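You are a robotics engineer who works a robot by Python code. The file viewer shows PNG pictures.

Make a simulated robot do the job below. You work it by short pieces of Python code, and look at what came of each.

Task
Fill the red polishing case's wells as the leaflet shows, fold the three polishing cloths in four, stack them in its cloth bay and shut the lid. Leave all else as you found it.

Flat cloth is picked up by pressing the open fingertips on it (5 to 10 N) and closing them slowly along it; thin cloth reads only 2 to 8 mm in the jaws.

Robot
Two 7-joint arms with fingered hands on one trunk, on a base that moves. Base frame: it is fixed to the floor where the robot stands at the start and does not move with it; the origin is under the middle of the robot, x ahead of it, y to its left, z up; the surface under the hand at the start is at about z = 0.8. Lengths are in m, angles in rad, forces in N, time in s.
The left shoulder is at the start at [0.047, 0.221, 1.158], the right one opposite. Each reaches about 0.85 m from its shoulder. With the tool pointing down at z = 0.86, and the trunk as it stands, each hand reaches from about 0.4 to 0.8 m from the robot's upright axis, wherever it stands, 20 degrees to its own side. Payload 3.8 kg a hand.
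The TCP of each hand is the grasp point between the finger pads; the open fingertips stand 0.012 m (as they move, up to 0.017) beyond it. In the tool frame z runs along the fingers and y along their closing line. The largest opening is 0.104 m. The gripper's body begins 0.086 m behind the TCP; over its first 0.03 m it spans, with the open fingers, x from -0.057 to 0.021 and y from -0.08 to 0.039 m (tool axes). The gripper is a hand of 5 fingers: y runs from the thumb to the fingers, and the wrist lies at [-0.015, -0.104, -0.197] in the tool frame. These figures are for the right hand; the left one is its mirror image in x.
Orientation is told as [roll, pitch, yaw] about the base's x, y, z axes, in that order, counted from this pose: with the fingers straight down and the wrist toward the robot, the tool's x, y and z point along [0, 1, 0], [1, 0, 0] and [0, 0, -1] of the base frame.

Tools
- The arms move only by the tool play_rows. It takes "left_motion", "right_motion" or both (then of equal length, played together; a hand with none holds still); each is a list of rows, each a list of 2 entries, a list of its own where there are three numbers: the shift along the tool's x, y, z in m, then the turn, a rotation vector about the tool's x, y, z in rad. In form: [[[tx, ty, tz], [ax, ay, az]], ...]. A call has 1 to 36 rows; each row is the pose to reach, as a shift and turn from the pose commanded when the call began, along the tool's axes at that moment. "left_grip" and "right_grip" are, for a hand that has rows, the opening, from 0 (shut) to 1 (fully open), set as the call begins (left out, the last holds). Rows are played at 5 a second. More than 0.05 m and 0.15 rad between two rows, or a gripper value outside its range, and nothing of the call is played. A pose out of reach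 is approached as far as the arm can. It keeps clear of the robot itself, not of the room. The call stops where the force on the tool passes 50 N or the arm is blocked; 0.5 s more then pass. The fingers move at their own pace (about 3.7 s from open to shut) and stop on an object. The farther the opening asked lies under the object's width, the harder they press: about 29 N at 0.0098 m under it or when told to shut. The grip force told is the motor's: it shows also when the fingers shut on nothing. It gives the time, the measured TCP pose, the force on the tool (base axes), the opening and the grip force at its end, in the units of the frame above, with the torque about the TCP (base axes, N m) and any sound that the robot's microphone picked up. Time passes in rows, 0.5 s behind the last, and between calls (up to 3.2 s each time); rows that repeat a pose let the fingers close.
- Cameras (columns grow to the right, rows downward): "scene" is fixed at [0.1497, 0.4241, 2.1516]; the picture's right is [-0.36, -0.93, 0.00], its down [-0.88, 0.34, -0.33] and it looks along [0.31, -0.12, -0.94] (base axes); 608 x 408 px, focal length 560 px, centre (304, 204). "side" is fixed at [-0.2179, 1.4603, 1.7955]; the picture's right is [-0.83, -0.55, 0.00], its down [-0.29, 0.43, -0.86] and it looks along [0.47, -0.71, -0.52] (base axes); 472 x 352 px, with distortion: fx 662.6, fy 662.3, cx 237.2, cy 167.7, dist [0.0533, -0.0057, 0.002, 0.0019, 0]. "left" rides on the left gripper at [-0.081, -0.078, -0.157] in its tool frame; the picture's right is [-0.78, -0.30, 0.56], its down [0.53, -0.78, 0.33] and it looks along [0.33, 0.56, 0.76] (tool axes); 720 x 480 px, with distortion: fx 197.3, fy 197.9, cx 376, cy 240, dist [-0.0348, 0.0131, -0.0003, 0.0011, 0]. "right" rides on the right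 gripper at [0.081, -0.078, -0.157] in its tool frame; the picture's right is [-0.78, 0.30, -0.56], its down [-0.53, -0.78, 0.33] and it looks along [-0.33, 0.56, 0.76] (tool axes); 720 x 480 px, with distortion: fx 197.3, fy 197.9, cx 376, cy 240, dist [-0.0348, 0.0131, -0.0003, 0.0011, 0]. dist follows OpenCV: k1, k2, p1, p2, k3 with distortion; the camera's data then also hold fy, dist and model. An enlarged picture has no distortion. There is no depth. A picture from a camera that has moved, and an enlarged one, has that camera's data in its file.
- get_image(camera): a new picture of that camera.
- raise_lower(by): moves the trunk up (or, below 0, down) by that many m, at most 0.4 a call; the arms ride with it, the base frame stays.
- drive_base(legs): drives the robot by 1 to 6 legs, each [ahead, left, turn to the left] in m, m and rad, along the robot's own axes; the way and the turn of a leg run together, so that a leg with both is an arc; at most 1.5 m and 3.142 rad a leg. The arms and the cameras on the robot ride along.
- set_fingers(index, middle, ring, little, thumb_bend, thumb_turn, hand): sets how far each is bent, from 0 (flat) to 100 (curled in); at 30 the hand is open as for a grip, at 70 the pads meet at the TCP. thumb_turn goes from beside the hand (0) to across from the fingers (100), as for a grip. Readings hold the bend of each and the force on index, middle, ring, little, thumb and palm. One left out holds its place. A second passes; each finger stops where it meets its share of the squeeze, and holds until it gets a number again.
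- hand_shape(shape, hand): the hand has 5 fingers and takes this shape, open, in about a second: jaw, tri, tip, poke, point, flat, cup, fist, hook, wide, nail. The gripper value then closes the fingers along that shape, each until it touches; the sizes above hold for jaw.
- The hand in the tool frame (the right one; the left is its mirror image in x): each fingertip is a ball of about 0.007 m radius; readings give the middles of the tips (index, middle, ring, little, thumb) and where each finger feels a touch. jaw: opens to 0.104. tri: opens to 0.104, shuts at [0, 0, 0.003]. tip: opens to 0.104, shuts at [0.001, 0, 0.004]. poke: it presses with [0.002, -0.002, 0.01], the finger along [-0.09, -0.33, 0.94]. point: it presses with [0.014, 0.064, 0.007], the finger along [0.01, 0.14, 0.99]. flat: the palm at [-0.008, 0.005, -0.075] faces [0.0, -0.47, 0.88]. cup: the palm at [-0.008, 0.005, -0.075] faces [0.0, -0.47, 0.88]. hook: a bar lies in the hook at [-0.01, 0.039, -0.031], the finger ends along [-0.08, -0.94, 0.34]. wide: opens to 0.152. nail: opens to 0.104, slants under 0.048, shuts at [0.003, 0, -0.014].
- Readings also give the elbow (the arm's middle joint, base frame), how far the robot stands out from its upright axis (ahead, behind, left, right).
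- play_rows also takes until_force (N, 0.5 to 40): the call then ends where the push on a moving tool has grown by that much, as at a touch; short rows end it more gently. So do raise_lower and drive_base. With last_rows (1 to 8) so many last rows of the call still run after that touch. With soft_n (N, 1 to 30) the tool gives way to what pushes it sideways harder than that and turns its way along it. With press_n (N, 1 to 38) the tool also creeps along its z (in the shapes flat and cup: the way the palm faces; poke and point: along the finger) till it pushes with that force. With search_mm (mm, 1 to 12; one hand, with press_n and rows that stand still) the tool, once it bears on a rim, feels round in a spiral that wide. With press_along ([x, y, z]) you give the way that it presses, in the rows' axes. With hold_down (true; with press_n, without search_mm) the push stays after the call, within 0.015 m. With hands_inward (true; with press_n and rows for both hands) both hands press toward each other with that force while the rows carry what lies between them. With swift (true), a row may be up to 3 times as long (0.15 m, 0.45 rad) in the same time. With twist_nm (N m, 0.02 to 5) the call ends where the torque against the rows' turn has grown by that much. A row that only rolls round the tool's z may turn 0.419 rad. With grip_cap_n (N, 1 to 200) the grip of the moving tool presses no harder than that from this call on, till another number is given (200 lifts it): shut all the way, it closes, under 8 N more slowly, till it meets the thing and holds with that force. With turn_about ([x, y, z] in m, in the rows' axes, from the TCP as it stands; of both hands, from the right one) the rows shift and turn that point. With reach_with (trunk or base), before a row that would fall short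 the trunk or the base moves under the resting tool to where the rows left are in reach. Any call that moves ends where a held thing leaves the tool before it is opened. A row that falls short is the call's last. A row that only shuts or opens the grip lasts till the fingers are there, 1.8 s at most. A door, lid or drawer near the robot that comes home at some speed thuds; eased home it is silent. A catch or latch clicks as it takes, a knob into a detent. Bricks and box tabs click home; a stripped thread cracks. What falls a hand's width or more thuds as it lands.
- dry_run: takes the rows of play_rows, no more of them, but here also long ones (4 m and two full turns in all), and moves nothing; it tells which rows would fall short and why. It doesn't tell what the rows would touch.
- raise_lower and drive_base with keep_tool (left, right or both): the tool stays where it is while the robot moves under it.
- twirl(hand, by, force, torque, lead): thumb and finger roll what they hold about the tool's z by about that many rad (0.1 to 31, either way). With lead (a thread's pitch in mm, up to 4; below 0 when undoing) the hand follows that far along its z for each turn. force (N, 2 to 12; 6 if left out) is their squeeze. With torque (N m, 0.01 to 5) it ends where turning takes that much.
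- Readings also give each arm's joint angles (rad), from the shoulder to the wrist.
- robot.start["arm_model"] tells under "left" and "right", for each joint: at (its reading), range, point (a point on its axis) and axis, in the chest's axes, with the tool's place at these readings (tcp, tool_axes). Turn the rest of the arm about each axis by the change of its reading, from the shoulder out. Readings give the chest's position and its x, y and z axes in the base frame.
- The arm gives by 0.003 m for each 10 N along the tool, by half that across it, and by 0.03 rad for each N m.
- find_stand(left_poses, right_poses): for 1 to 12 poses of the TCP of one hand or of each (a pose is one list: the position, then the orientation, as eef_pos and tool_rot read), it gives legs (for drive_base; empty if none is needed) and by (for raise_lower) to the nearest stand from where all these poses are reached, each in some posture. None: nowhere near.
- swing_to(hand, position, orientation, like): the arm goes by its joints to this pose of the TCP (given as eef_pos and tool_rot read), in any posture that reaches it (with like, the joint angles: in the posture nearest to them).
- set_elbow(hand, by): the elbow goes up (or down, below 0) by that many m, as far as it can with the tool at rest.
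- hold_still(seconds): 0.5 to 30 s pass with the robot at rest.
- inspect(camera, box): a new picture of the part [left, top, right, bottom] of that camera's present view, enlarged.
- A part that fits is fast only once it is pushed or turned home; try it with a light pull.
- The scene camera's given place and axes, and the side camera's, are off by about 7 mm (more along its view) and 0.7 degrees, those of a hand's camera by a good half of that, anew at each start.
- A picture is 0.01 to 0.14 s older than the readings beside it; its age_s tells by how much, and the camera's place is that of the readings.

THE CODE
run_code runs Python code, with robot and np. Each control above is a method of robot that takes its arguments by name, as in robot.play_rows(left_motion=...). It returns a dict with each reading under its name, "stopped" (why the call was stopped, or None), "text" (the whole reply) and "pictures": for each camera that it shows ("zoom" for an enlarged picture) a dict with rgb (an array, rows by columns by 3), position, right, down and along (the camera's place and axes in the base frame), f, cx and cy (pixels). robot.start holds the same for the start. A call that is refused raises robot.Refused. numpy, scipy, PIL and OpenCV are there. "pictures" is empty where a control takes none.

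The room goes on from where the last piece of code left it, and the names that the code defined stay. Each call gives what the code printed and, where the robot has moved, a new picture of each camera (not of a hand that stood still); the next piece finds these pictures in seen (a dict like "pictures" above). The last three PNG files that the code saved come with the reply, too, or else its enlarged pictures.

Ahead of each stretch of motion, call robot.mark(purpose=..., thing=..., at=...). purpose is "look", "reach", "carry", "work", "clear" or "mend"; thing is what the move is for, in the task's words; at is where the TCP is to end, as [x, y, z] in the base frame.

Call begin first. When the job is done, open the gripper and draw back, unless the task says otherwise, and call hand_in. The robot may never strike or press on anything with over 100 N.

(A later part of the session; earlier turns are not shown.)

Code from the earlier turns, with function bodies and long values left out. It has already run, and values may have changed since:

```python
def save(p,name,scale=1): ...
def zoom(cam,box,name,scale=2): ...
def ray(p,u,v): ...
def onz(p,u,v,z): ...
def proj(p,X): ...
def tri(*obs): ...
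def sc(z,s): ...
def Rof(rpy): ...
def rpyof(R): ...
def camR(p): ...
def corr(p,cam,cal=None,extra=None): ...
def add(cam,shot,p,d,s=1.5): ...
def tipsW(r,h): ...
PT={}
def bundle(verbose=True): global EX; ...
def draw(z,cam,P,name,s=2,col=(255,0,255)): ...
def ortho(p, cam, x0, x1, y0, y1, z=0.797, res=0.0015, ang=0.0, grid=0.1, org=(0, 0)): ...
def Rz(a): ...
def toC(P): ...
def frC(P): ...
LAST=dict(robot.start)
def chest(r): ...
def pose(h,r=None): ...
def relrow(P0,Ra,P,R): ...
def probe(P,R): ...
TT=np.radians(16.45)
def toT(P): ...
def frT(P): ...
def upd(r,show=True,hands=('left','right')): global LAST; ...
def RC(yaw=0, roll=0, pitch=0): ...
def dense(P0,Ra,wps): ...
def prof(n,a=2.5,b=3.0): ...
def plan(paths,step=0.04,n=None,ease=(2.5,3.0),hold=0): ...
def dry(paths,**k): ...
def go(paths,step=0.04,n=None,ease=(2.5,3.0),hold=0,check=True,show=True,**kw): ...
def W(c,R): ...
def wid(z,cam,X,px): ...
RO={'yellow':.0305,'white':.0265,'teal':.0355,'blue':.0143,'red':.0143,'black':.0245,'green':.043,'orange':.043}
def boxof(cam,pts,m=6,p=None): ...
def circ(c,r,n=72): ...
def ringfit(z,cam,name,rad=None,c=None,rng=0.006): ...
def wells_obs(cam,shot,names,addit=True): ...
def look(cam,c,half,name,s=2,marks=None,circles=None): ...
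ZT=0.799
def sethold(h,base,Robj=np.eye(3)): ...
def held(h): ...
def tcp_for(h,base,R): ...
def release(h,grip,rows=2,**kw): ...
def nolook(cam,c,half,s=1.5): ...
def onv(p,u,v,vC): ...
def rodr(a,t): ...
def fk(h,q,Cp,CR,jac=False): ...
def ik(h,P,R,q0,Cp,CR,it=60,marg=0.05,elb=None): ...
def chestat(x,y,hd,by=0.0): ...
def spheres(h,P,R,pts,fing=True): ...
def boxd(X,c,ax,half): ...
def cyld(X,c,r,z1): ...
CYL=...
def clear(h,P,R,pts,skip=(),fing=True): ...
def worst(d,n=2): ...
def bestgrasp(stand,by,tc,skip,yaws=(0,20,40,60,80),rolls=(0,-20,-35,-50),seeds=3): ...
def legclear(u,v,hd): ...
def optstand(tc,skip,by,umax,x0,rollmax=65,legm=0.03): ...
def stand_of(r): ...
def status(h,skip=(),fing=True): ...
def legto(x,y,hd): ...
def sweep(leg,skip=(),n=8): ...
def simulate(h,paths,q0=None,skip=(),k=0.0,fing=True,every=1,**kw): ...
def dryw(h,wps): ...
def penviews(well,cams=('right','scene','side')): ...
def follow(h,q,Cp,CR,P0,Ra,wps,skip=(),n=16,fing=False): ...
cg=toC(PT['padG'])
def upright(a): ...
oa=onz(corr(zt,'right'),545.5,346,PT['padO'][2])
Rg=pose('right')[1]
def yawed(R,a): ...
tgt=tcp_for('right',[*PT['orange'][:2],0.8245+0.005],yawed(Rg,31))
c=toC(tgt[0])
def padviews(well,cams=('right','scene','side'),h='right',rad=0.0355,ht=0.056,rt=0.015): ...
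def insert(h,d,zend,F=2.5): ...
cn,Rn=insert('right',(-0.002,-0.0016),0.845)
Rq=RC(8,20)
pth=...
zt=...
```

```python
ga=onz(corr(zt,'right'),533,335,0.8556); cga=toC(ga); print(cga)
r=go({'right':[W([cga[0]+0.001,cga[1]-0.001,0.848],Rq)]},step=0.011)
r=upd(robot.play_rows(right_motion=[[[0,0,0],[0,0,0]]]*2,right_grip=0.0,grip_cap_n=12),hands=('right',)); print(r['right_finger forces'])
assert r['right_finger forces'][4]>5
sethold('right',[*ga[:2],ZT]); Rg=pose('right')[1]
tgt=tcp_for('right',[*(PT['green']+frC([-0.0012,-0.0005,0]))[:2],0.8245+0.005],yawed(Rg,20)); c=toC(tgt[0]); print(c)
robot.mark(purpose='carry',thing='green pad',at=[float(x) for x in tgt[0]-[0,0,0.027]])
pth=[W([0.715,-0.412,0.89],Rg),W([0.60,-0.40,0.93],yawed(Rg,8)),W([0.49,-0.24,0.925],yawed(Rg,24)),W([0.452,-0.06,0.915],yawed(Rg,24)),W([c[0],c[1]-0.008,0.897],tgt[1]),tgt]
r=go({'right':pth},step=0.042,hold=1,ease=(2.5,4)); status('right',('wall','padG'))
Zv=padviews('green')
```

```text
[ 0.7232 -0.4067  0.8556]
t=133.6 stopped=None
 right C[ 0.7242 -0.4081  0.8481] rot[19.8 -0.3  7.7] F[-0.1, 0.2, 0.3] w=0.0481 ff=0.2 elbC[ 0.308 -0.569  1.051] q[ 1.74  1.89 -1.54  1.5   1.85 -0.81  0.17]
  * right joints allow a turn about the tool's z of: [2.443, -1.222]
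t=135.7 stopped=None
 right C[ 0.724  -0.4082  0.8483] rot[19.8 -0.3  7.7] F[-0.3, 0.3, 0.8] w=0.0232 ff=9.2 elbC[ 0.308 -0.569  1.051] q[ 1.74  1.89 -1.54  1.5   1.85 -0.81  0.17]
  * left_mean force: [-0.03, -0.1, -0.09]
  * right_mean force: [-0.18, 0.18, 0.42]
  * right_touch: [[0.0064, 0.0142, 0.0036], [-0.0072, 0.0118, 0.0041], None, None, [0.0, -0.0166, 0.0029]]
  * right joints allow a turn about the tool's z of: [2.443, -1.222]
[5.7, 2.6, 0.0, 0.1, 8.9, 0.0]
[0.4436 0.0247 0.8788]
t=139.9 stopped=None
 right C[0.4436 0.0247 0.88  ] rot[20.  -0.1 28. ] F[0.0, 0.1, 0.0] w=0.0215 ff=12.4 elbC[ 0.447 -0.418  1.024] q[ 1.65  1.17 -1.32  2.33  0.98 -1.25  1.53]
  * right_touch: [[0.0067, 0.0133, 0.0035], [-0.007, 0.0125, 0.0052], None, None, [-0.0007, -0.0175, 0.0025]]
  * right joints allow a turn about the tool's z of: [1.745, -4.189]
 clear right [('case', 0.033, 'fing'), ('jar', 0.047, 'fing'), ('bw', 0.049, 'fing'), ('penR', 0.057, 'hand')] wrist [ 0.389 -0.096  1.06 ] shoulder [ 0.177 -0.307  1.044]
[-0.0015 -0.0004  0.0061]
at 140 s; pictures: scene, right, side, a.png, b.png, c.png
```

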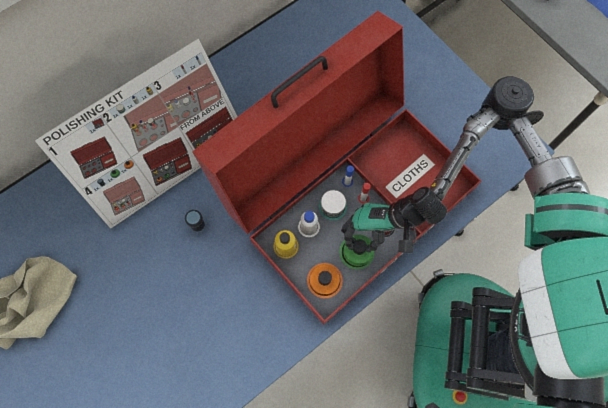

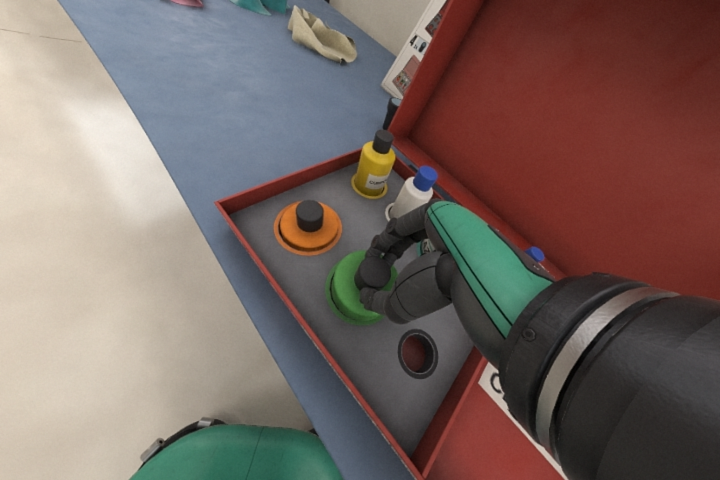

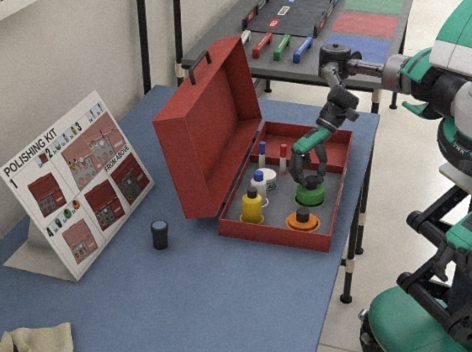

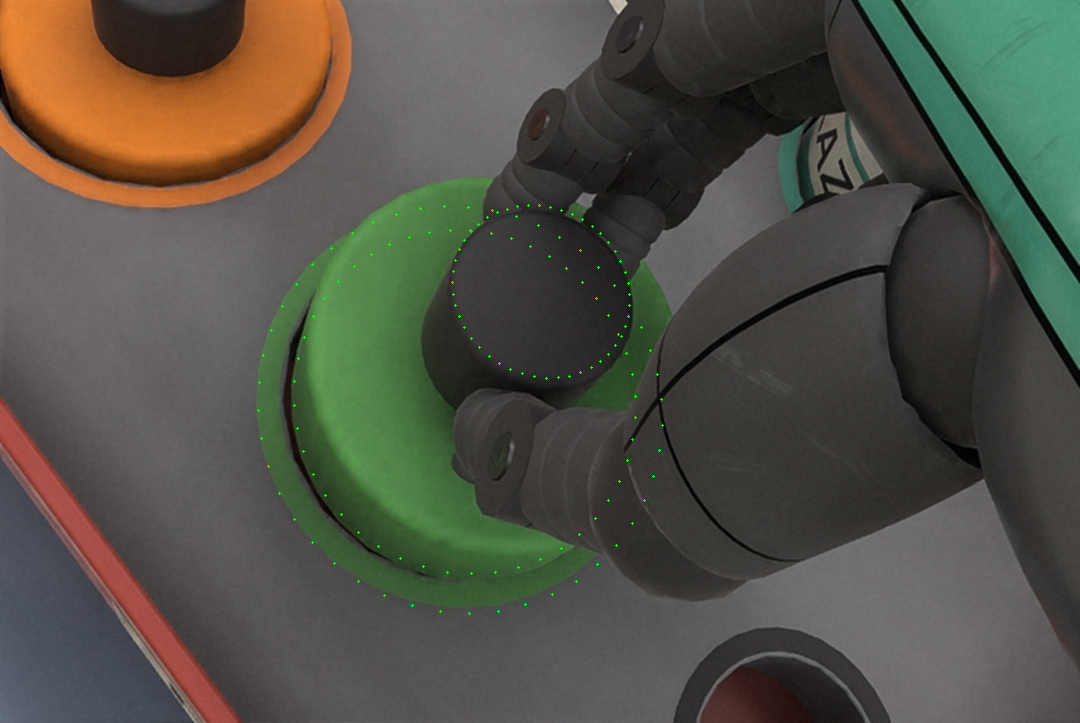

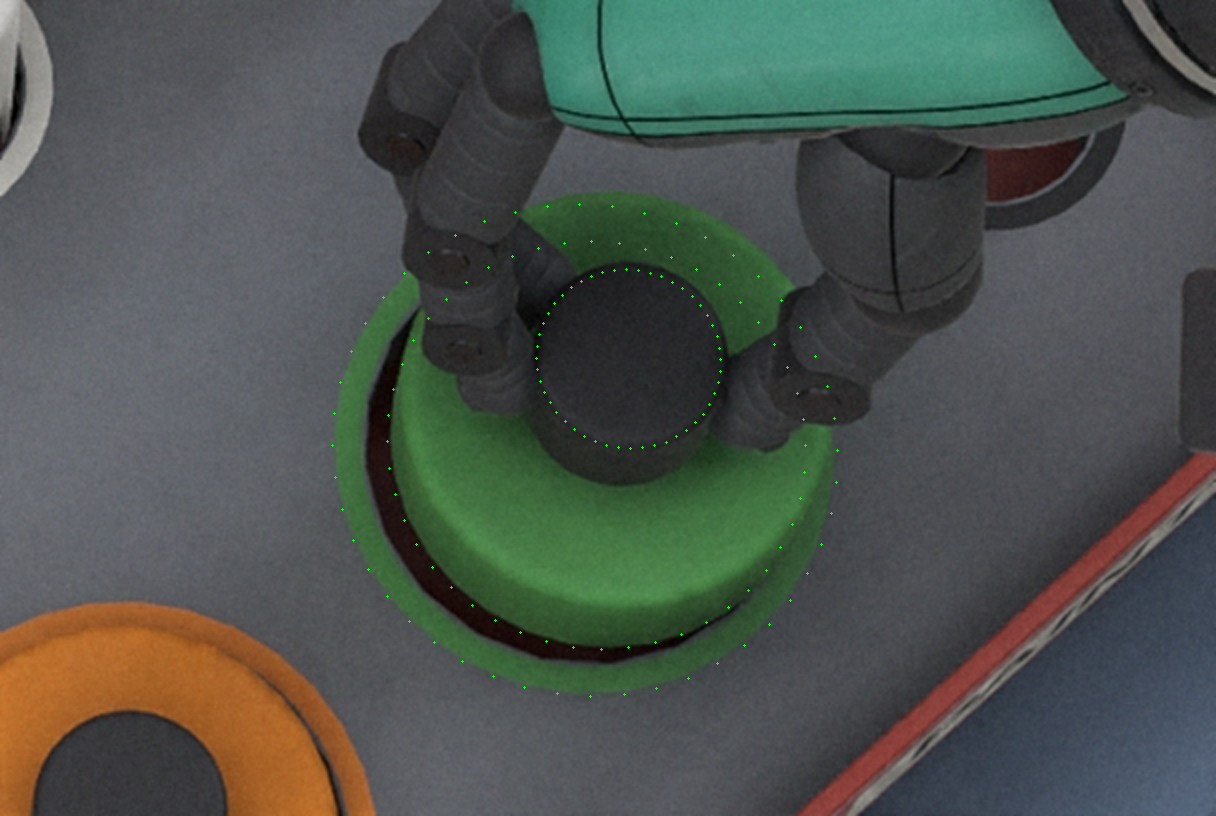

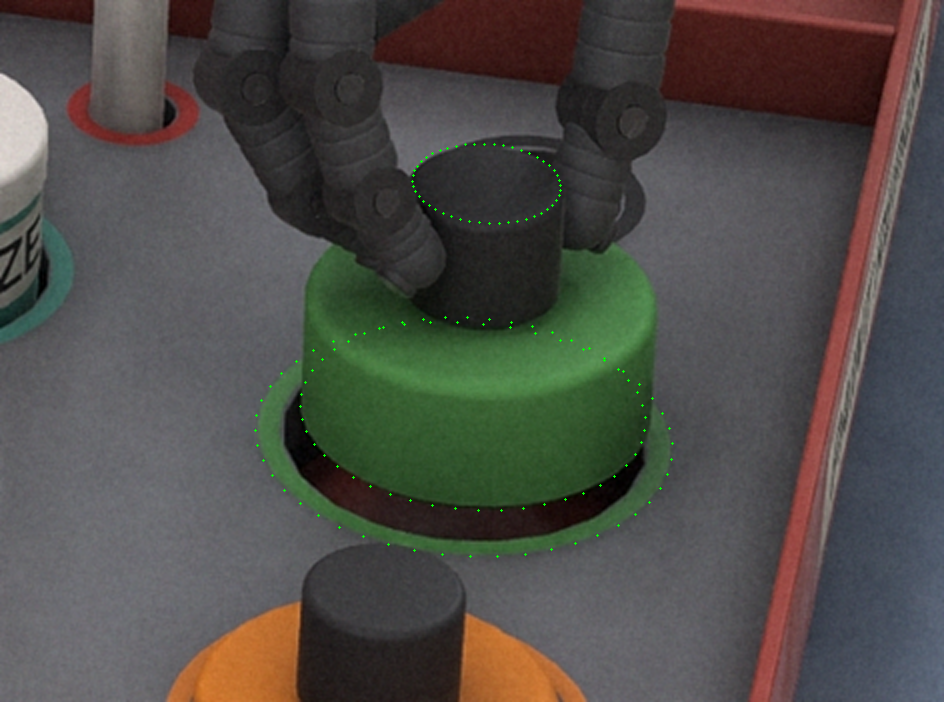

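```python
cn,Rn=insert('right',(0.0019,0.0005),0.845)
zq=zoom('right',[150,0,400,100],'a.png',1.5)
zq2=zoom('left',[230,0,400,150],'b.png',1.5)
```

```text
t=142.4 stopped=stopped in row 10 (right hand): the force on the tool changed by as much as was asked; the commanded pose now lies on the row's line, as far along as the tool got
 right C[0.4453 0.0252 0.8526] rot[20.  -0.1 28. ] F[-0.6, 0.7, 1.9] w=0.0205 ff=11.8 elbC[ 0.445 -0.421  1.015] q[ 1.59  1.17 -1.35  2.33  0.9  -1.21  1.55]
  * right_touch: [[0.0082, 0.0125, 0.0049], [-0.0066, 0.0115, 0.0047], None, None, [0.0009, -0.0185, 0.0041]]
  * right joints allow a turn about the tool's z of: [1.745, -4.189]
  * stopped in row 10 (right hand): the force on the tool changed by as much as was asked; the commanded pose now lies on the row's line, as far along as the tool got
base [0.4438 0.0264 0.8033]
at 142 s; pictures: scene, right, side, a.png, b.png
```

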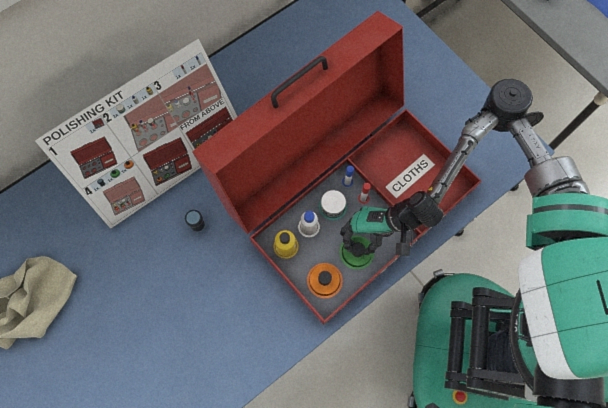

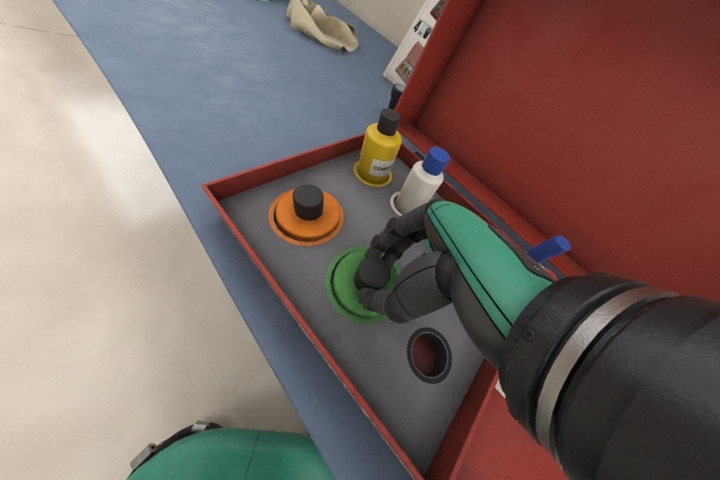

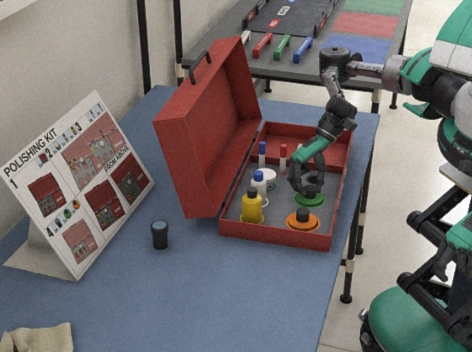

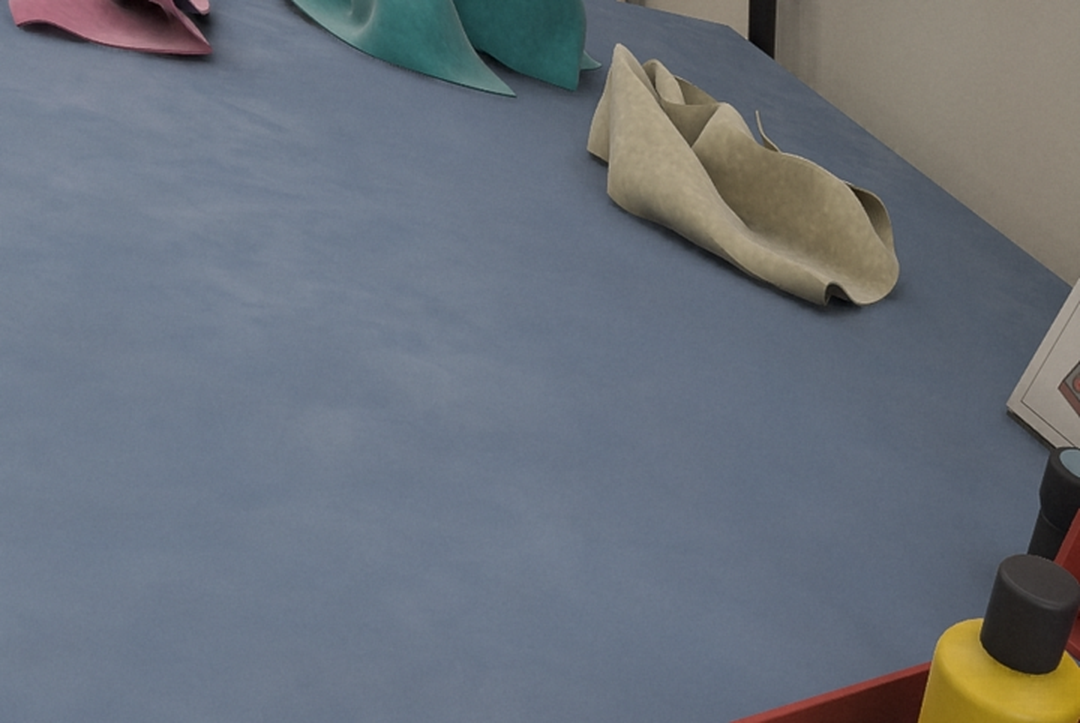

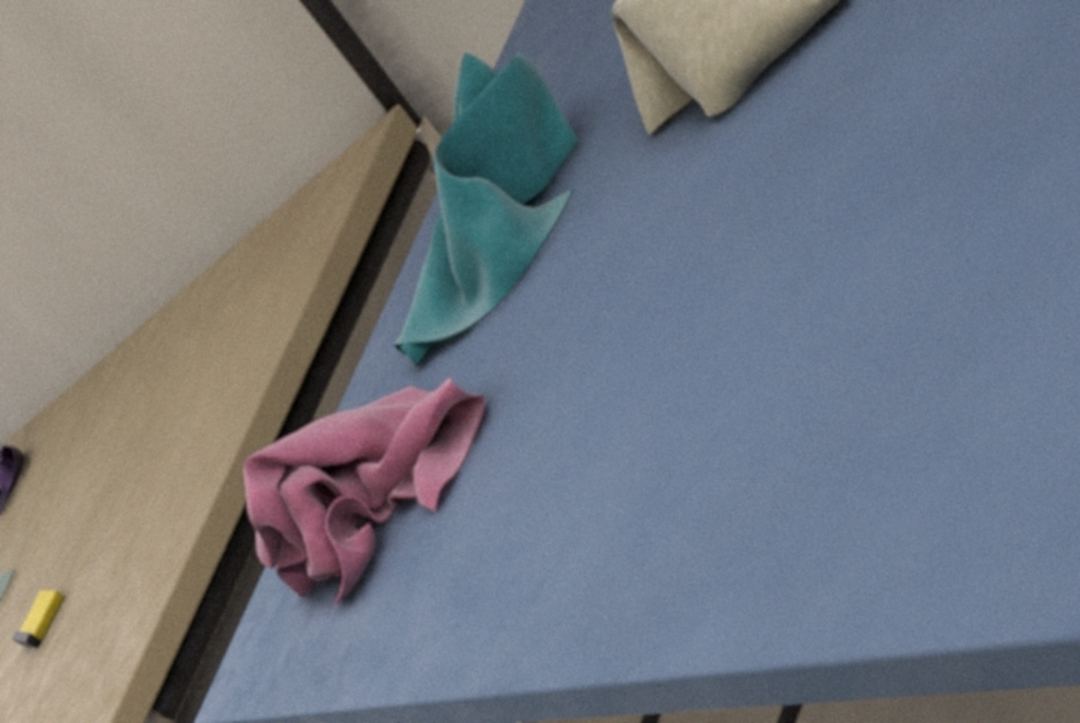

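```python
CYL['padG']=((0.445,0.027),0.015,0.861)
cl=toC(PT['loupe']); ql=np.array([0.37,0.88,0.25,2.44,0.97,-1.9,0.53])
for st in ((0.04,0.05,0),(0.04,0.12,-15),(0.02,0.12,-25),(0.05,0.2,-25),(0.03,0.2,-35)):
    b=frT([st[0],st[1],0]); hd=TT+np.radians(st[2]); Cb,Rb_=chestat(b[0],b[1],hd,0.0); P1,R1,_=fk('left',ql,Cb,Rb_); print(st,toC(P1))
    for ro in (0,-15):
        q,em,w,pts=follow('left',ql,Cb,Rb_,P1,R1,[W([cl[0]-0.03,cl[1]+0.03,0.93],RC(-5,ro)),W([cl[0],cl[1],0.853],RC(-5,ro))],('loupe',)); o=['pick e%.3f'%em,w]
        for yw in (-25,-45):
            q2,em,w,pts=follow('left',q,Cb,Rb_,*W([cl[0],cl[1],0.853],RC(-5,ro)),[W([0.7,0.3,0.93],RC(-10,ro)),W([0.5,0.26,0.94],RC(yw*.8,ro)),W([0.45,0.1,0.94],RC(yw,ro)),W([0.445,-0.068,0.92],RC(yw,ro)),W([0.445,-0.068,0.858],RC(yw,ro))],('loupe',)); o+=[yw,'put e%.3f'%em,w]
        print('  ',ro,o)
```

```text
(0.04, 0.05, 0) [0.4481 0.3233 1.0327]
   0 ['pick e0.000', ('lid', -0.021, 'cam'), -25, 'put e0.000', ('lid', -0.021, 'cam'), -45, 'put e0.000', ('lid', -0.021, 'cam')]
   -15 ['pick e0.000', ('lid', 0.014, 'cam'), -25, 'put e0.000', ('lid', 0.014, 'cam'), -45, 'put e0.000', ('lid', 0.014, 'cam')]
(0.04, 0.12, -15) [0.5092 0.2789 1.0327]
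   0 ['pick e0.000', ('lid', -0.021, 'cam'), -25, 'put e0.015', ('lid', -0.021, 'cam'), -45, 'put e0.001', ('lid', -0.021, 'cam')]
   -15 ['pick e0.000', ('lid', 0.014, 'cam'), -25, 'put e0.007', ('lid', 0.014, 'cam'), -45, 'put e0.000', ('lid', 0.014, 'cam')]
(0.02, 0.12, -25) [0.5102 0.197  1.0327]
   0 ['pick e0.000', ('lid', -0.021, 'cam'), -25, 'put e0.028', ('lid', -0.021, 'cam'), -45, 'put e0.016', ('lid', -0.021, 'cam')]
   -15 ['pick e0.000', ('lid', 0.014, 'cam'), -25, 'put e0.020', ('lid', 0.014, 'cam'), -45, 'put e0.000', ('lid', 0.014, 'cam')]
(0.05, 0.2, -25) [0.5443 0.2754 1.0327]
   0 ['pick e0.000', ('lid', -0.021, 'cam'), -25, 'put e0.034', ('lid', -0.021, 'cam'), -45, 'put e0.027', ('lid', -0.021, 'cam')]
   -15 ['pick e0.000', ('lid', 0.014, 'cam'), -25, 'put e0.034', ('lid', 0.014, 'cam'), -45, 'put e0.010', ('lid', 0.014, 'cam')]
(0.03, 0.2, -35) [0.5305 0.1912 1.0327]
   0 ['pick e0.000', ('lid', -0.021, 'cam'), -25, 'put e0.050', ('lid', -0.021, 'cam'), -45, 'put e0.041', ('lid', -0.021, 'cam')]
   -15 ['pick e0.000', ('lid', 0.014, 'cam'), -25, 'put e0.045', ('lid', 0.014, 'cam'), -45, 'put e0.019', ('lid', 0.014, 'cam')]
at 142 s; pictures: none, as the robot has not moved
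```

```python
robot.mark(purpose='clear',thing='green pad',at=[float(x) for x in frC([0.545,-0.27,0.94])])
r=release('right',0.46,1)
pth=[W([cn[0],cn[1]-0.006,0.885],Rn),W([0.455,-0.09,0.925],RC(32,17)),W([0.545,-0.27,0.94],RC(33,8))]
simulate('right',{'right':pth},skip=('padG',),every=3)
r=go({'right':pth},step=0.045,ease=(2.0,3))
robot.mark(purpose='reach',thing='loupe',at=[float(x) for x in PT['loupe'][:2]]+[0.855])
r=upd(robot.raise_lower(by=0.1)); print(r['chest position'])
b=frT([0.04,0.05,0]); leg=legto(b[0],b[1],TT); sweep(leg,('wall',),4)
```

```text
t=143.9 stopped=None
 right C[0.4457 0.0251 0.8521] rot[20.  -0.1 28. ] F[0.0, 0.2, 0.2] w=0.0479 ff=0.0 elbC[ 0.445 -0.421  1.015] q[ 1.59  1.18 -1.35  2.33  0.9  -1.2   1.55]
  * left_mean force: [0.04, -0.01, 0.03]
  * right_mean force: [-0.14, 0.37, 0.82]
  * right joints allow a turn about the tool's z of: [1.745, -4.189]
0 [0.446 0.025 0.86 ] e0.000 [ 1.6   1.17 -1.34  2.33  0.92 -1.21  1.54] elb [ 0.45 -0.42  1.02] [('case', 0.012, 'fing'), ('jar', 0.034, 'fing')]
3 [ 0.45  -0.046  0.917] e0.000 [ 1.7   1.45 -1.22  2.44  1.23 -1.21  1.31] elb [ 0.41 -0.49  1.05] [('penR', 0.022, 'fing'), ('case', 0.071, 'fing')]
6 [ 0.474 -0.156  0.933] e0.000 [ 1.75  1.89 -1.18  2.49  1.53 -1.12  0.87] elb [ 0.31 -0.57  1.06] [('penR', 0.058, 'fing'), ('penB', 0.085, 'fing')]
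9 [ 0.53 -0.25  0.94] e0.000 [ 1.78  2.07 -1.22  2.31  1.68 -1.12  0.45] elb [ 0.26 -0.59  1.06] [('lid', 0.082, 'fing'), ('case', 0.101, 'fing')]
11 [ 0.545 -0.27   0.94 ] e0.000 [ 1.78  2.09 -1.23  2.25  1.7  -1.12  0.36] elb [ 0.25 -0.59  1.06] [('lid', 0.068, 'fing'), ('case', 0.102, 'fing')]
t=146.5 stopped=None
 right C[ 0.543  -0.2714  0.9403] rot[ 8.1  0.2 32.8] F[-0.1, 0.2, 0.0] w=0.0479 ff=0.1 elbC[ 0.251 -0.59   1.06 ] q[ 1.79  2.09 -1.23  2.26  1.7  -1.13  0.36]
  * right joints allow a turn about the tool's z of: [1.222, -2.094]
t=148.2 stopped=None
 left C[0.0954 0.2953 0.9926] rot[ 0.3  5.2 43.8] F[-0.3, 0.0, 0.3] w=0.0705 ff=0.0 elbC[-0.263  0.245  1.037] q[ 0.27  1.11  0.15  2.39  1.03 -1.7   0.72]
 right C[ 0.543  -0.2702  1.0392] rot[ 7.9  0.2 32.7] F[0.1, 0.3, 0.1] w=0.0479 ff=0.0 elbC[ 0.247 -0.597  1.23 ] q[ 1.17  2.05 -0.94  2.18  1.75 -0.91  0.39]
[0.0391, -0.1819, 1.1616]
0.25 [-0.021 -0.129] leg 0.234 [('left', array([0.18, 0.33, 0.99]), [('table', 0.238, 'fing'), ('case', 0.259, 'fing')]), ('right', array([ 0.52, -0.31,  1.04]), [('lid', 0.116, 'fing'), ('case', 0.201, 'fing')])]
0.50 [-0.012 -0.066] leg 0.261 [('left', array([0.28, 0.34, 0.99]), [('table', 0.207, 'fing'), ('case', 0.227, 'fing')]), ('right', array([ 0.49, -0.34,  1.04]), [('lid', 0.146, 'fing'), ('case', 0.205, 'fing')])]
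0.75 [ 0.009 -0.006] leg 0.286 [('left', array([0.37, 0.34, 0.99]), [('table', 0.204, 'fing'), ('case', 0.213, 'thumb')]), ('right', array([ 0.45, -0.37,  1.04]), [('lid', 0.187, 'fing'), ('case', 0.211, 'fing')])]
1.00 [0.04 0.05] leg 0.310 [('left', array([0.46, 0.33, 0.99]), [('by', 0.183, 'fing'), ('case', 0.198, 'fing')]), ('right', array([ 0.41, -0.39,  1.04]), [('case', 0.216, 'thumb'), ('lid', 0.235, 'fing')])]
at 148 s; pictures: scene, right, left, side
```

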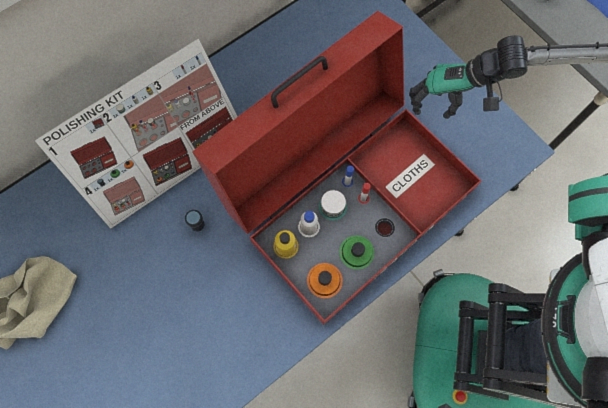

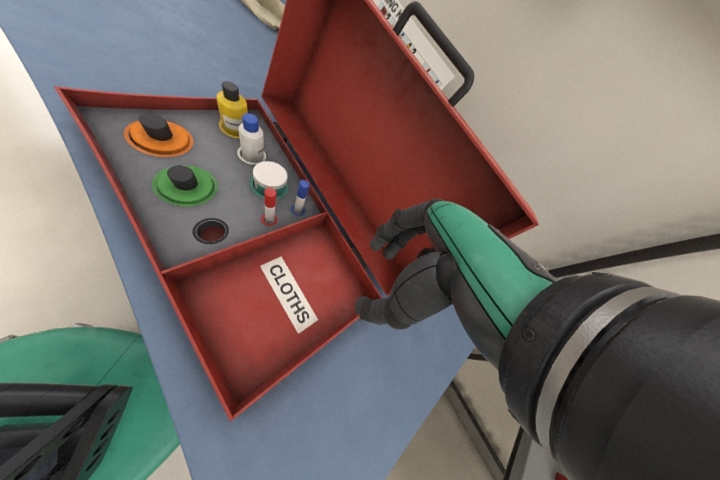

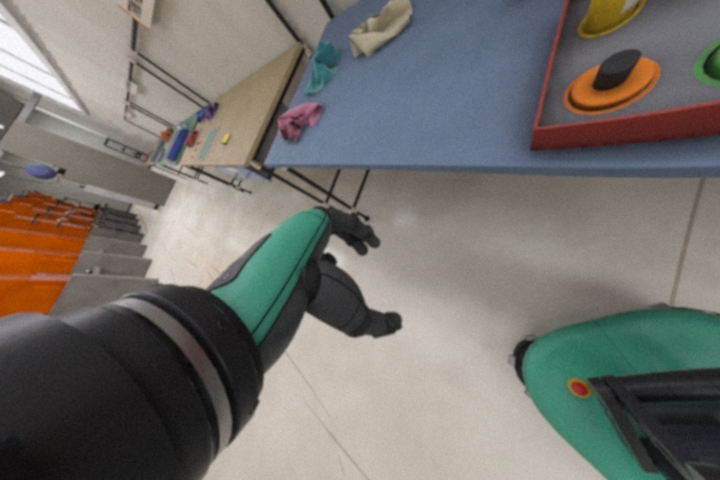

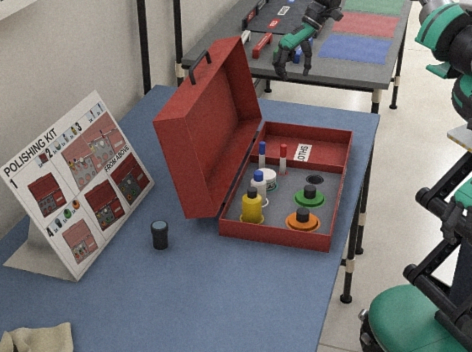

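```python
r=upd(robot.drive_base(legs=[leg])); x,y,hd=r['robot x, y, heading']; print(toT([x,y,0]),np.degrees(hd-TT))
Rl=RC(-15,-22)
pth=[W([0.68,0.31,0.93],Rl),W([cl[0]-0.002,cl[1]+0.01,0.888],Rl)]
simulate('left',{'left':pth+[W([cl[0],cl[1],0.858],Rl)]},skip=('loupe',),every=3)
r=go({'left':pth},step=0.042,ease=(2.0,4),left_grip=0.62); status('left',('wall','loupe'))
zt=look('left',PT['loupe']-[0,0,0.02],0.05,'a.png',1.5,tipsW(LAST,'left'),[(PT['loupe'],0.0155),([*PT['loupe'][:2],ZT],0.018)]);
```

```text
t=150.4 stopped=None
 left C[0.4624 0.3257 0.9931] rot[0.3 5.1 1.5] F[-0.1, 0.3, -0.1] w=0.0705 ff=0.1 elbC[0.163 0.529 1.038] q[ 0.27  1.12  0.14  2.39  1.03 -1.71  0.72]
 right C[ 0.4134 -0.394   1.0411] rot[ 7.8  0.1 -9.5] F[0.2, 0.3, -0.2] w=0.0479 ff=0.0 elbC[-0.026 -0.438  1.23 ] q[ 1.17  2.05 -0.94  2.18  1.75 -0.91  0.39]
[0.041  0.0478 0.    ] -0.2925901773107874
0 [0.47  0.326 0.992] e0.000 [ 0.29  1.11  0.12  2.36  1.03 -1.68  0.71] elb [0.17 0.53 1.04] [('by', 0.18, 'fing'), ('lid', 0.193, 'fing')]
3 [0.567 0.322 0.969] e0.000 [ 0.58  0.98 -0.15  1.96  1.07 -1.48  0.45] elb [0.21 0.5  1.02] [('lid', 0.124, 'fing'), ('by', 0.162, 'fing')]
6 [0.676 0.311 0.932] e0.000 [ 0.87  0.71 -0.29  1.36  1.17 -1.33  0.04] elb [0.29 0.44 1.01] [('lid', 0.094, 'fing'), ('table', 0.131, 'fing')]
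9 [0.762 0.281 0.882] e0.000 [ 1.18  0.43 -0.42  0.7   1.1  -1.16 -0.24] elb [0.36 0.37 1.05] [('lid', 0.058, 'cam'), ('table', 0.081, 'fing')]
11 [0.764 0.274 0.858] e0.000 [ 1.17  0.4  -0.42  0.65  1.1  -1.11 -0.28] elb [0.36 0.36 1.04] [('lid', 0.049, 'cam'), ('table', 0.057, 'fing')]
t=153.0 stopped=None
 left C[0.7605 0.2827 0.8881] rot[-21.9   0.  -15.2] F[-0.2, -0.1, 0.2] w=0.0659 ff=0.0 elbC[0.355 0.367 1.046] q[ 1.18  0.43 -0.39  0.72  1.08 -1.18 -0.24]
  * left joints allow a turn about the tool's z of: [0.175, -1.396]
 clear left [('lid', 0.059, 'cam'), ('table', 0.088, 'fing'), ('case', 0.134, 'thumb'), ('by', 0.178, 'thumb')] wrist [0.682 0.394 1.066] shoulder [0.102 0.267 1.157]
at 153 s; pictures: scene, right, left, side, a.png
```

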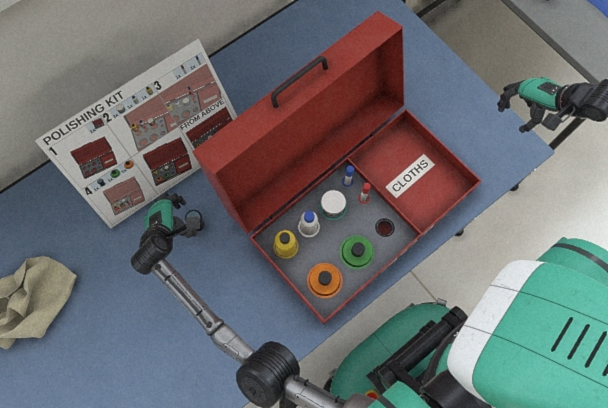

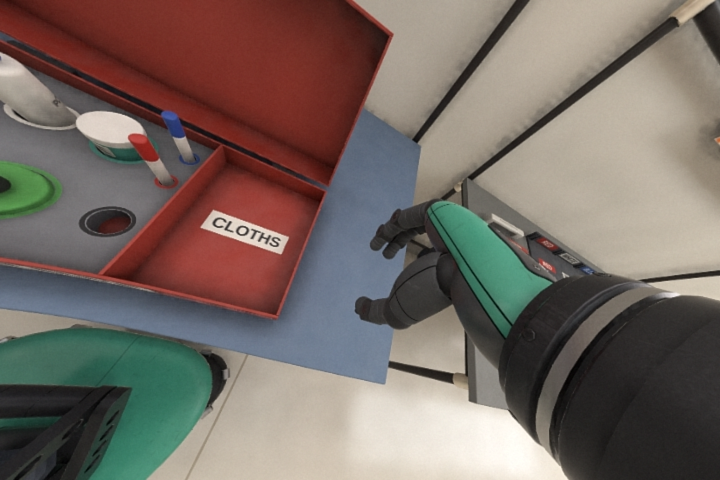

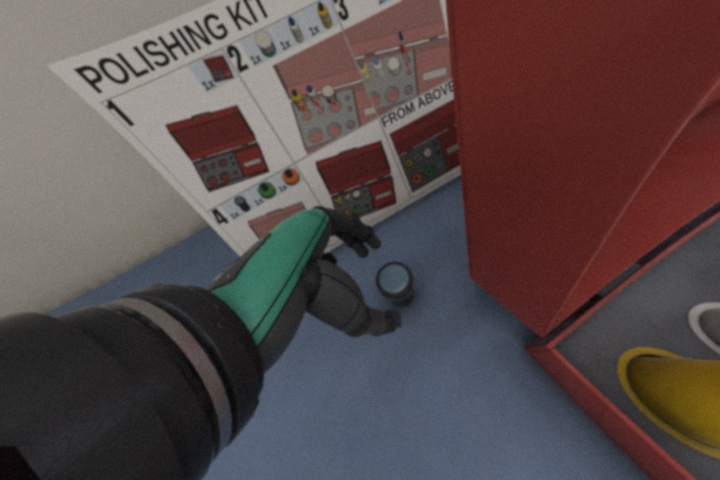

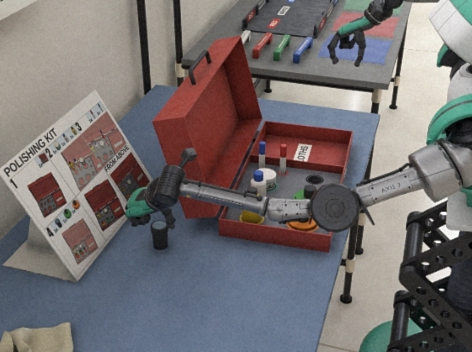

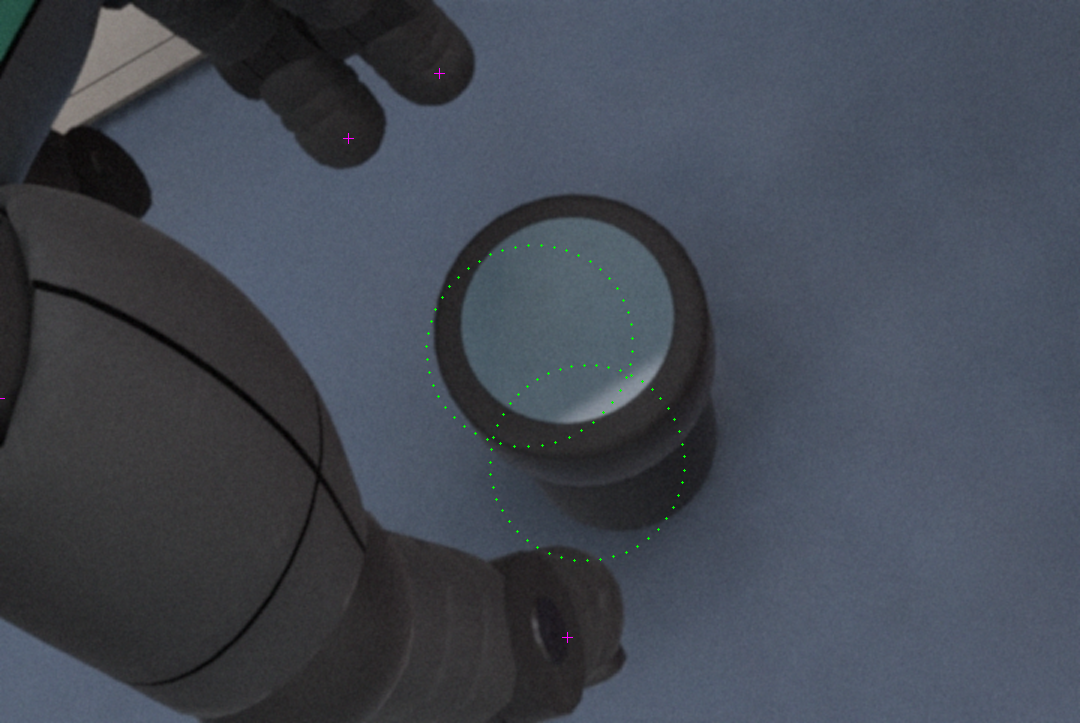

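```python
la_=onz(corr(zt,'left'),567.5,320,PT['loupe'][2]); cla=toC(la_); print(cla)
g=np.array([cla[0],cla[1],0.858])-toC(Rl@[0,0.003,0.0035])*[1,1,0]
r=go({'left':[W(g,Rl)]},step=0.011)
r=upd(robot.play_rows(left_motion=[[[0,0,0],[0,0,0]]]*2,left_grip=0.0,grip_cap_n=12),hands=('left',)); print(r['left_finger forces'])
zt=look('left',PT['loupe']-[0,0,0.02],0.05,'a.png',1.5,tipsW(LAST,'left'),[(la_,0.0155),([*la_[:2],ZT],0.018)]);
look('side',PT['loupe']-[0,0,0.02],0.06,'b.png',2,tipsW(LAST,'left'),[(PT['loupe'],0.0155),([*PT['loupe'][:2],ZT],0.018)]);
```

```text
[0.7627 0.267  0.8625]
t=154.5 stopped=None
 left C[0.7599 0.2693 0.8584] rot[-21.9   0.  -14.5] F[-0.1, 0.1, 0.1] w=0.0659 ff=0.1 elbC[0.352 0.36  1.034] q[ 1.14  0.4  -0.39  0.71  1.07 -1.12 -0.24]
  * left joints allow a turn about the tool's z of: [0.175, -1.222]
t=156.8 stopped=None
 left C[0.7598 0.2693 0.8583] rot[-21.8  -0.1 -14.6] F[-0.1, 0.0, 0.0] w=0.0327 ff=11.9 elbC[0.352 0.36  1.034] q[ 1.13  0.4  -0.39  0.71  1.07 -1.12 -0.24]
  * left_mean force: [0.0, 0.0, 0.14]
  * left_touch: [[-0.0077, 0.0163, 0.0046], [0.0075, 0.017, 0.0058], None, None, [-0.0005, -0.0227, 0.0033]]
  * right_mean force: [0.11, 0.21, -0.19]
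  * left joints allow a turn about the tool's z of: [0.175, -1.222]
[4.8, 6.3, 0.0, 0.1, 11.8, 0.0]
at 157 s; pictures: scene, left, side, a.png, b.png
```

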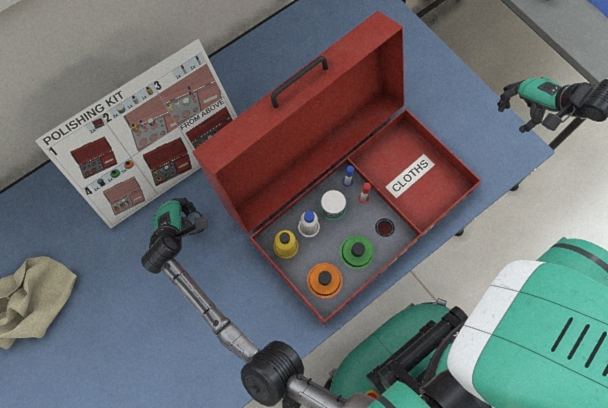

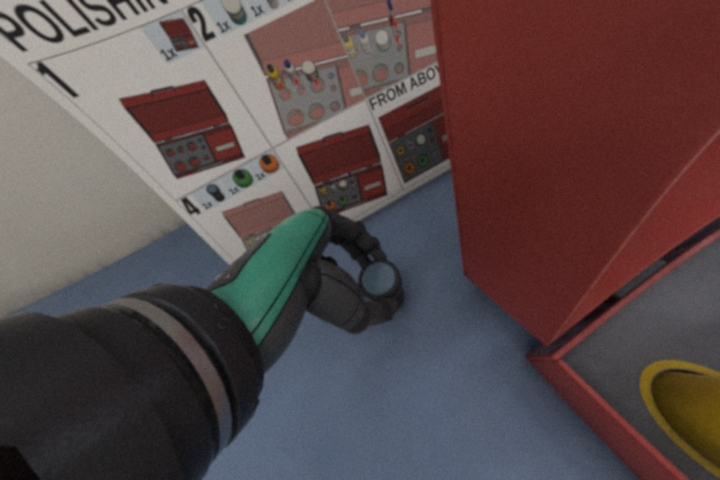

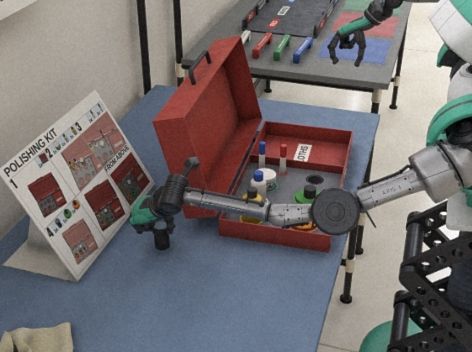

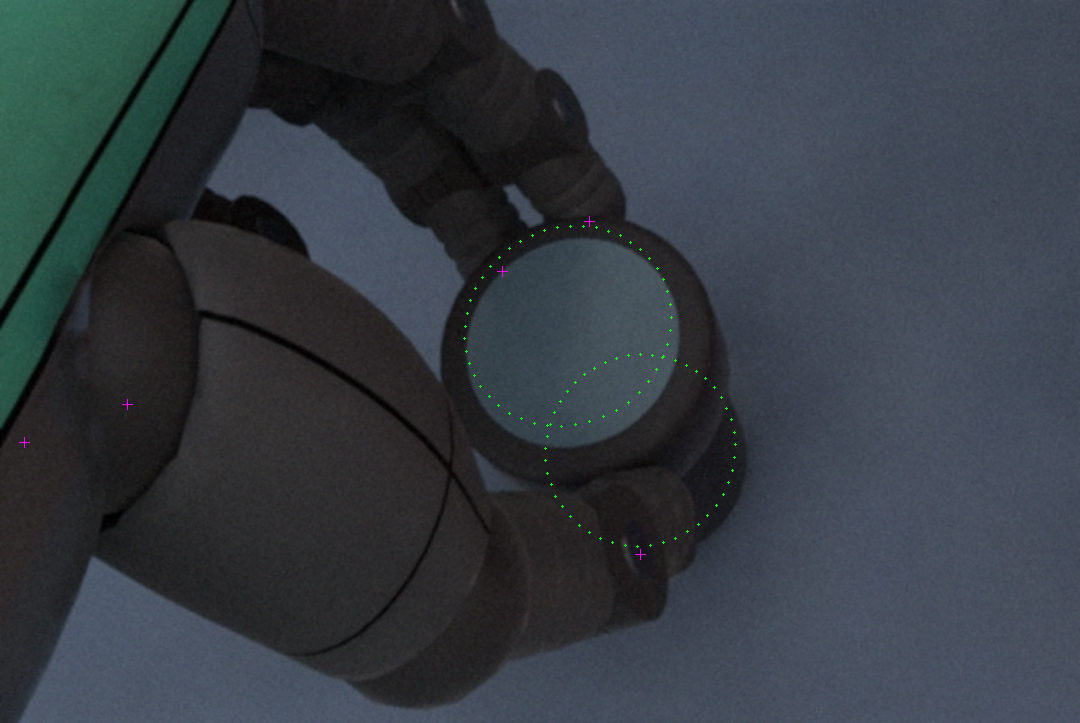

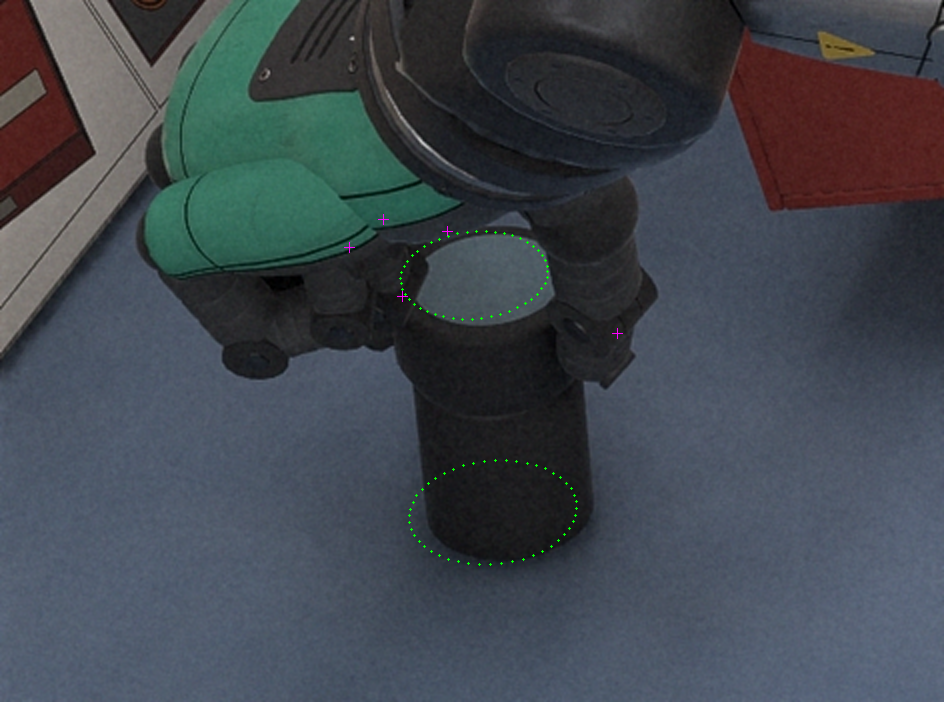

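```python
la2=onz(corr(zt,'left'),573,342,PT['loupe'][2]+0.002); print(toC(la2))
sethold('left',[*(la2+frC([-0.0005,0,0]))[:2],ZT+0.001]); Rg=pose('left')[1]
tgt=tcp_for('left',[*PT['black'][:2],0.8245+0.007],yawed(Rg,-20)); c=toC(tgt[0]); print(c)
robot.mark(purpose='carry',thing='loupe',at=[float(x) for x in tgt[0]-[0,0,0.028]])
pth=[W([0.752,0.274,0.895],Rg),W([0.64,0.29,0.94],Rg),W([0.485,0.23,0.95],yawed(Rg,-14)),W([0.445,0.06,0.948],yawed(Rg,-20)),W([c[0],c[1]+0.008,0.93],tgt[1]),tgt]
simulate('left',{'left':pth},skip=('loupe',),every=3)
r=go({'left':pth},step=0.04,hold=1,ease=(2.5,4)); status('left',('wall','loupe'))
Zv=padviews('black',('left','right','side'),'left',0.018,0.063,0.0155)
```

```text
[0.7585 0.2678 0.8645]
[ 0.4459 -0.0676  0.8898]
0 [0.759 0.27  0.866] e0.000 [ 1.14  0.41 -0.39  0.73  1.06 -1.13 -0.23] elb [0.35 0.36 1.03] [('lid', 0.045, 'cam'), ('table', 0.065, 'fing')]
3 [0.692 0.286 0.929] e0.000 [ 0.91  0.63 -0.31  1.3   1.11 -1.32  0.04] elb [0.3  0.42 1.01] [('lid', 0.07, 'fing'), ('table', 0.128, 'fing')]
6 [0.578 0.28  0.945] e0.000 [ 0.54  0.84 -0.11  1.82  1.25 -1.37  0.18] elb [0.22 0.48 0.99] [('lid', 0.077, 'fing'), ('by', 0.116, 'fing')]
9 [0.48  0.222 0.95 ] e0.000 [ 0.29  0.89 -0.    2.18  1.32 -1.39  0.25] elb [0.17 0.49 0.98] [('by', 0.07, 'fing'), ('case', 0.112, 'fing')]
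12 [0.449 0.11  0.949] e0.000 [ 0.5   0.74 -0.35  2.3   1.1  -1.42  0.49] elb [0.22 0.45 0.96] [('by', 0.057, 'fing'), ('bw', 0.071, 'fing')]
15 [ 0.445 -0.006  0.944] e0.000 [ 0.71  0.45 -0.69  2.18  0.83 -1.47  0.66] elb [0.28 0.37 0.94] [('bw', 0.068, 'fing'), ('penR', 0.074, 'fing')]
18 [ 0.446 -0.067  0.896] e0.000 [ 0.71  0.32 -0.85  2.03  0.66 -1.36  0.68] elb [0.28 0.33 0.93] [('penR', 0.016, 'fing'), ('case', 0.047, 'fing')]
19 [ 0.446 -0.068  0.89 ] e0.000 [ 0.7   0.32 -0.86  2.03  0.65 -1.34  0.68] elb [0.27 0.33 0.93] [('penR', 0.014, 'fing'), ('case', 0.041, 'fing')]
t=161.6 stopped=None
 left C[ 0.4463 -0.0677  0.8922] rot[-22.1  -0.1 -34.5] F[-0.1, -0.1, -0.3] w=0.0310 ff=11.9 elbC[0.274 0.329 0.927] q[ 0.7   0.32 -0.85  2.03  0.66 -1.35  0.68]
  * left_touch: [[-0.0065, 0.0152, 0.0034], [0.0077, 0.016, 0.0055], None, None, [0.0002, -0.0241, 0.0031]]
  * left joints allow a turn about the tool's z of: [3.491, -2.269]
 clear left [('penR', 0.015, 'fing'), ('case', 0.044, 'fing'), ('jar', 0.054, 'fing'), ('padG', 0.061, 'fing')] wrist [0.409 0.064 1.07 ] shoulder [0.102 0.267 1.157]
[ 0.0002 -0.0003  0.0084]
at 162 s; pictures: scene, left, side, a.png, b.png, c.png
```

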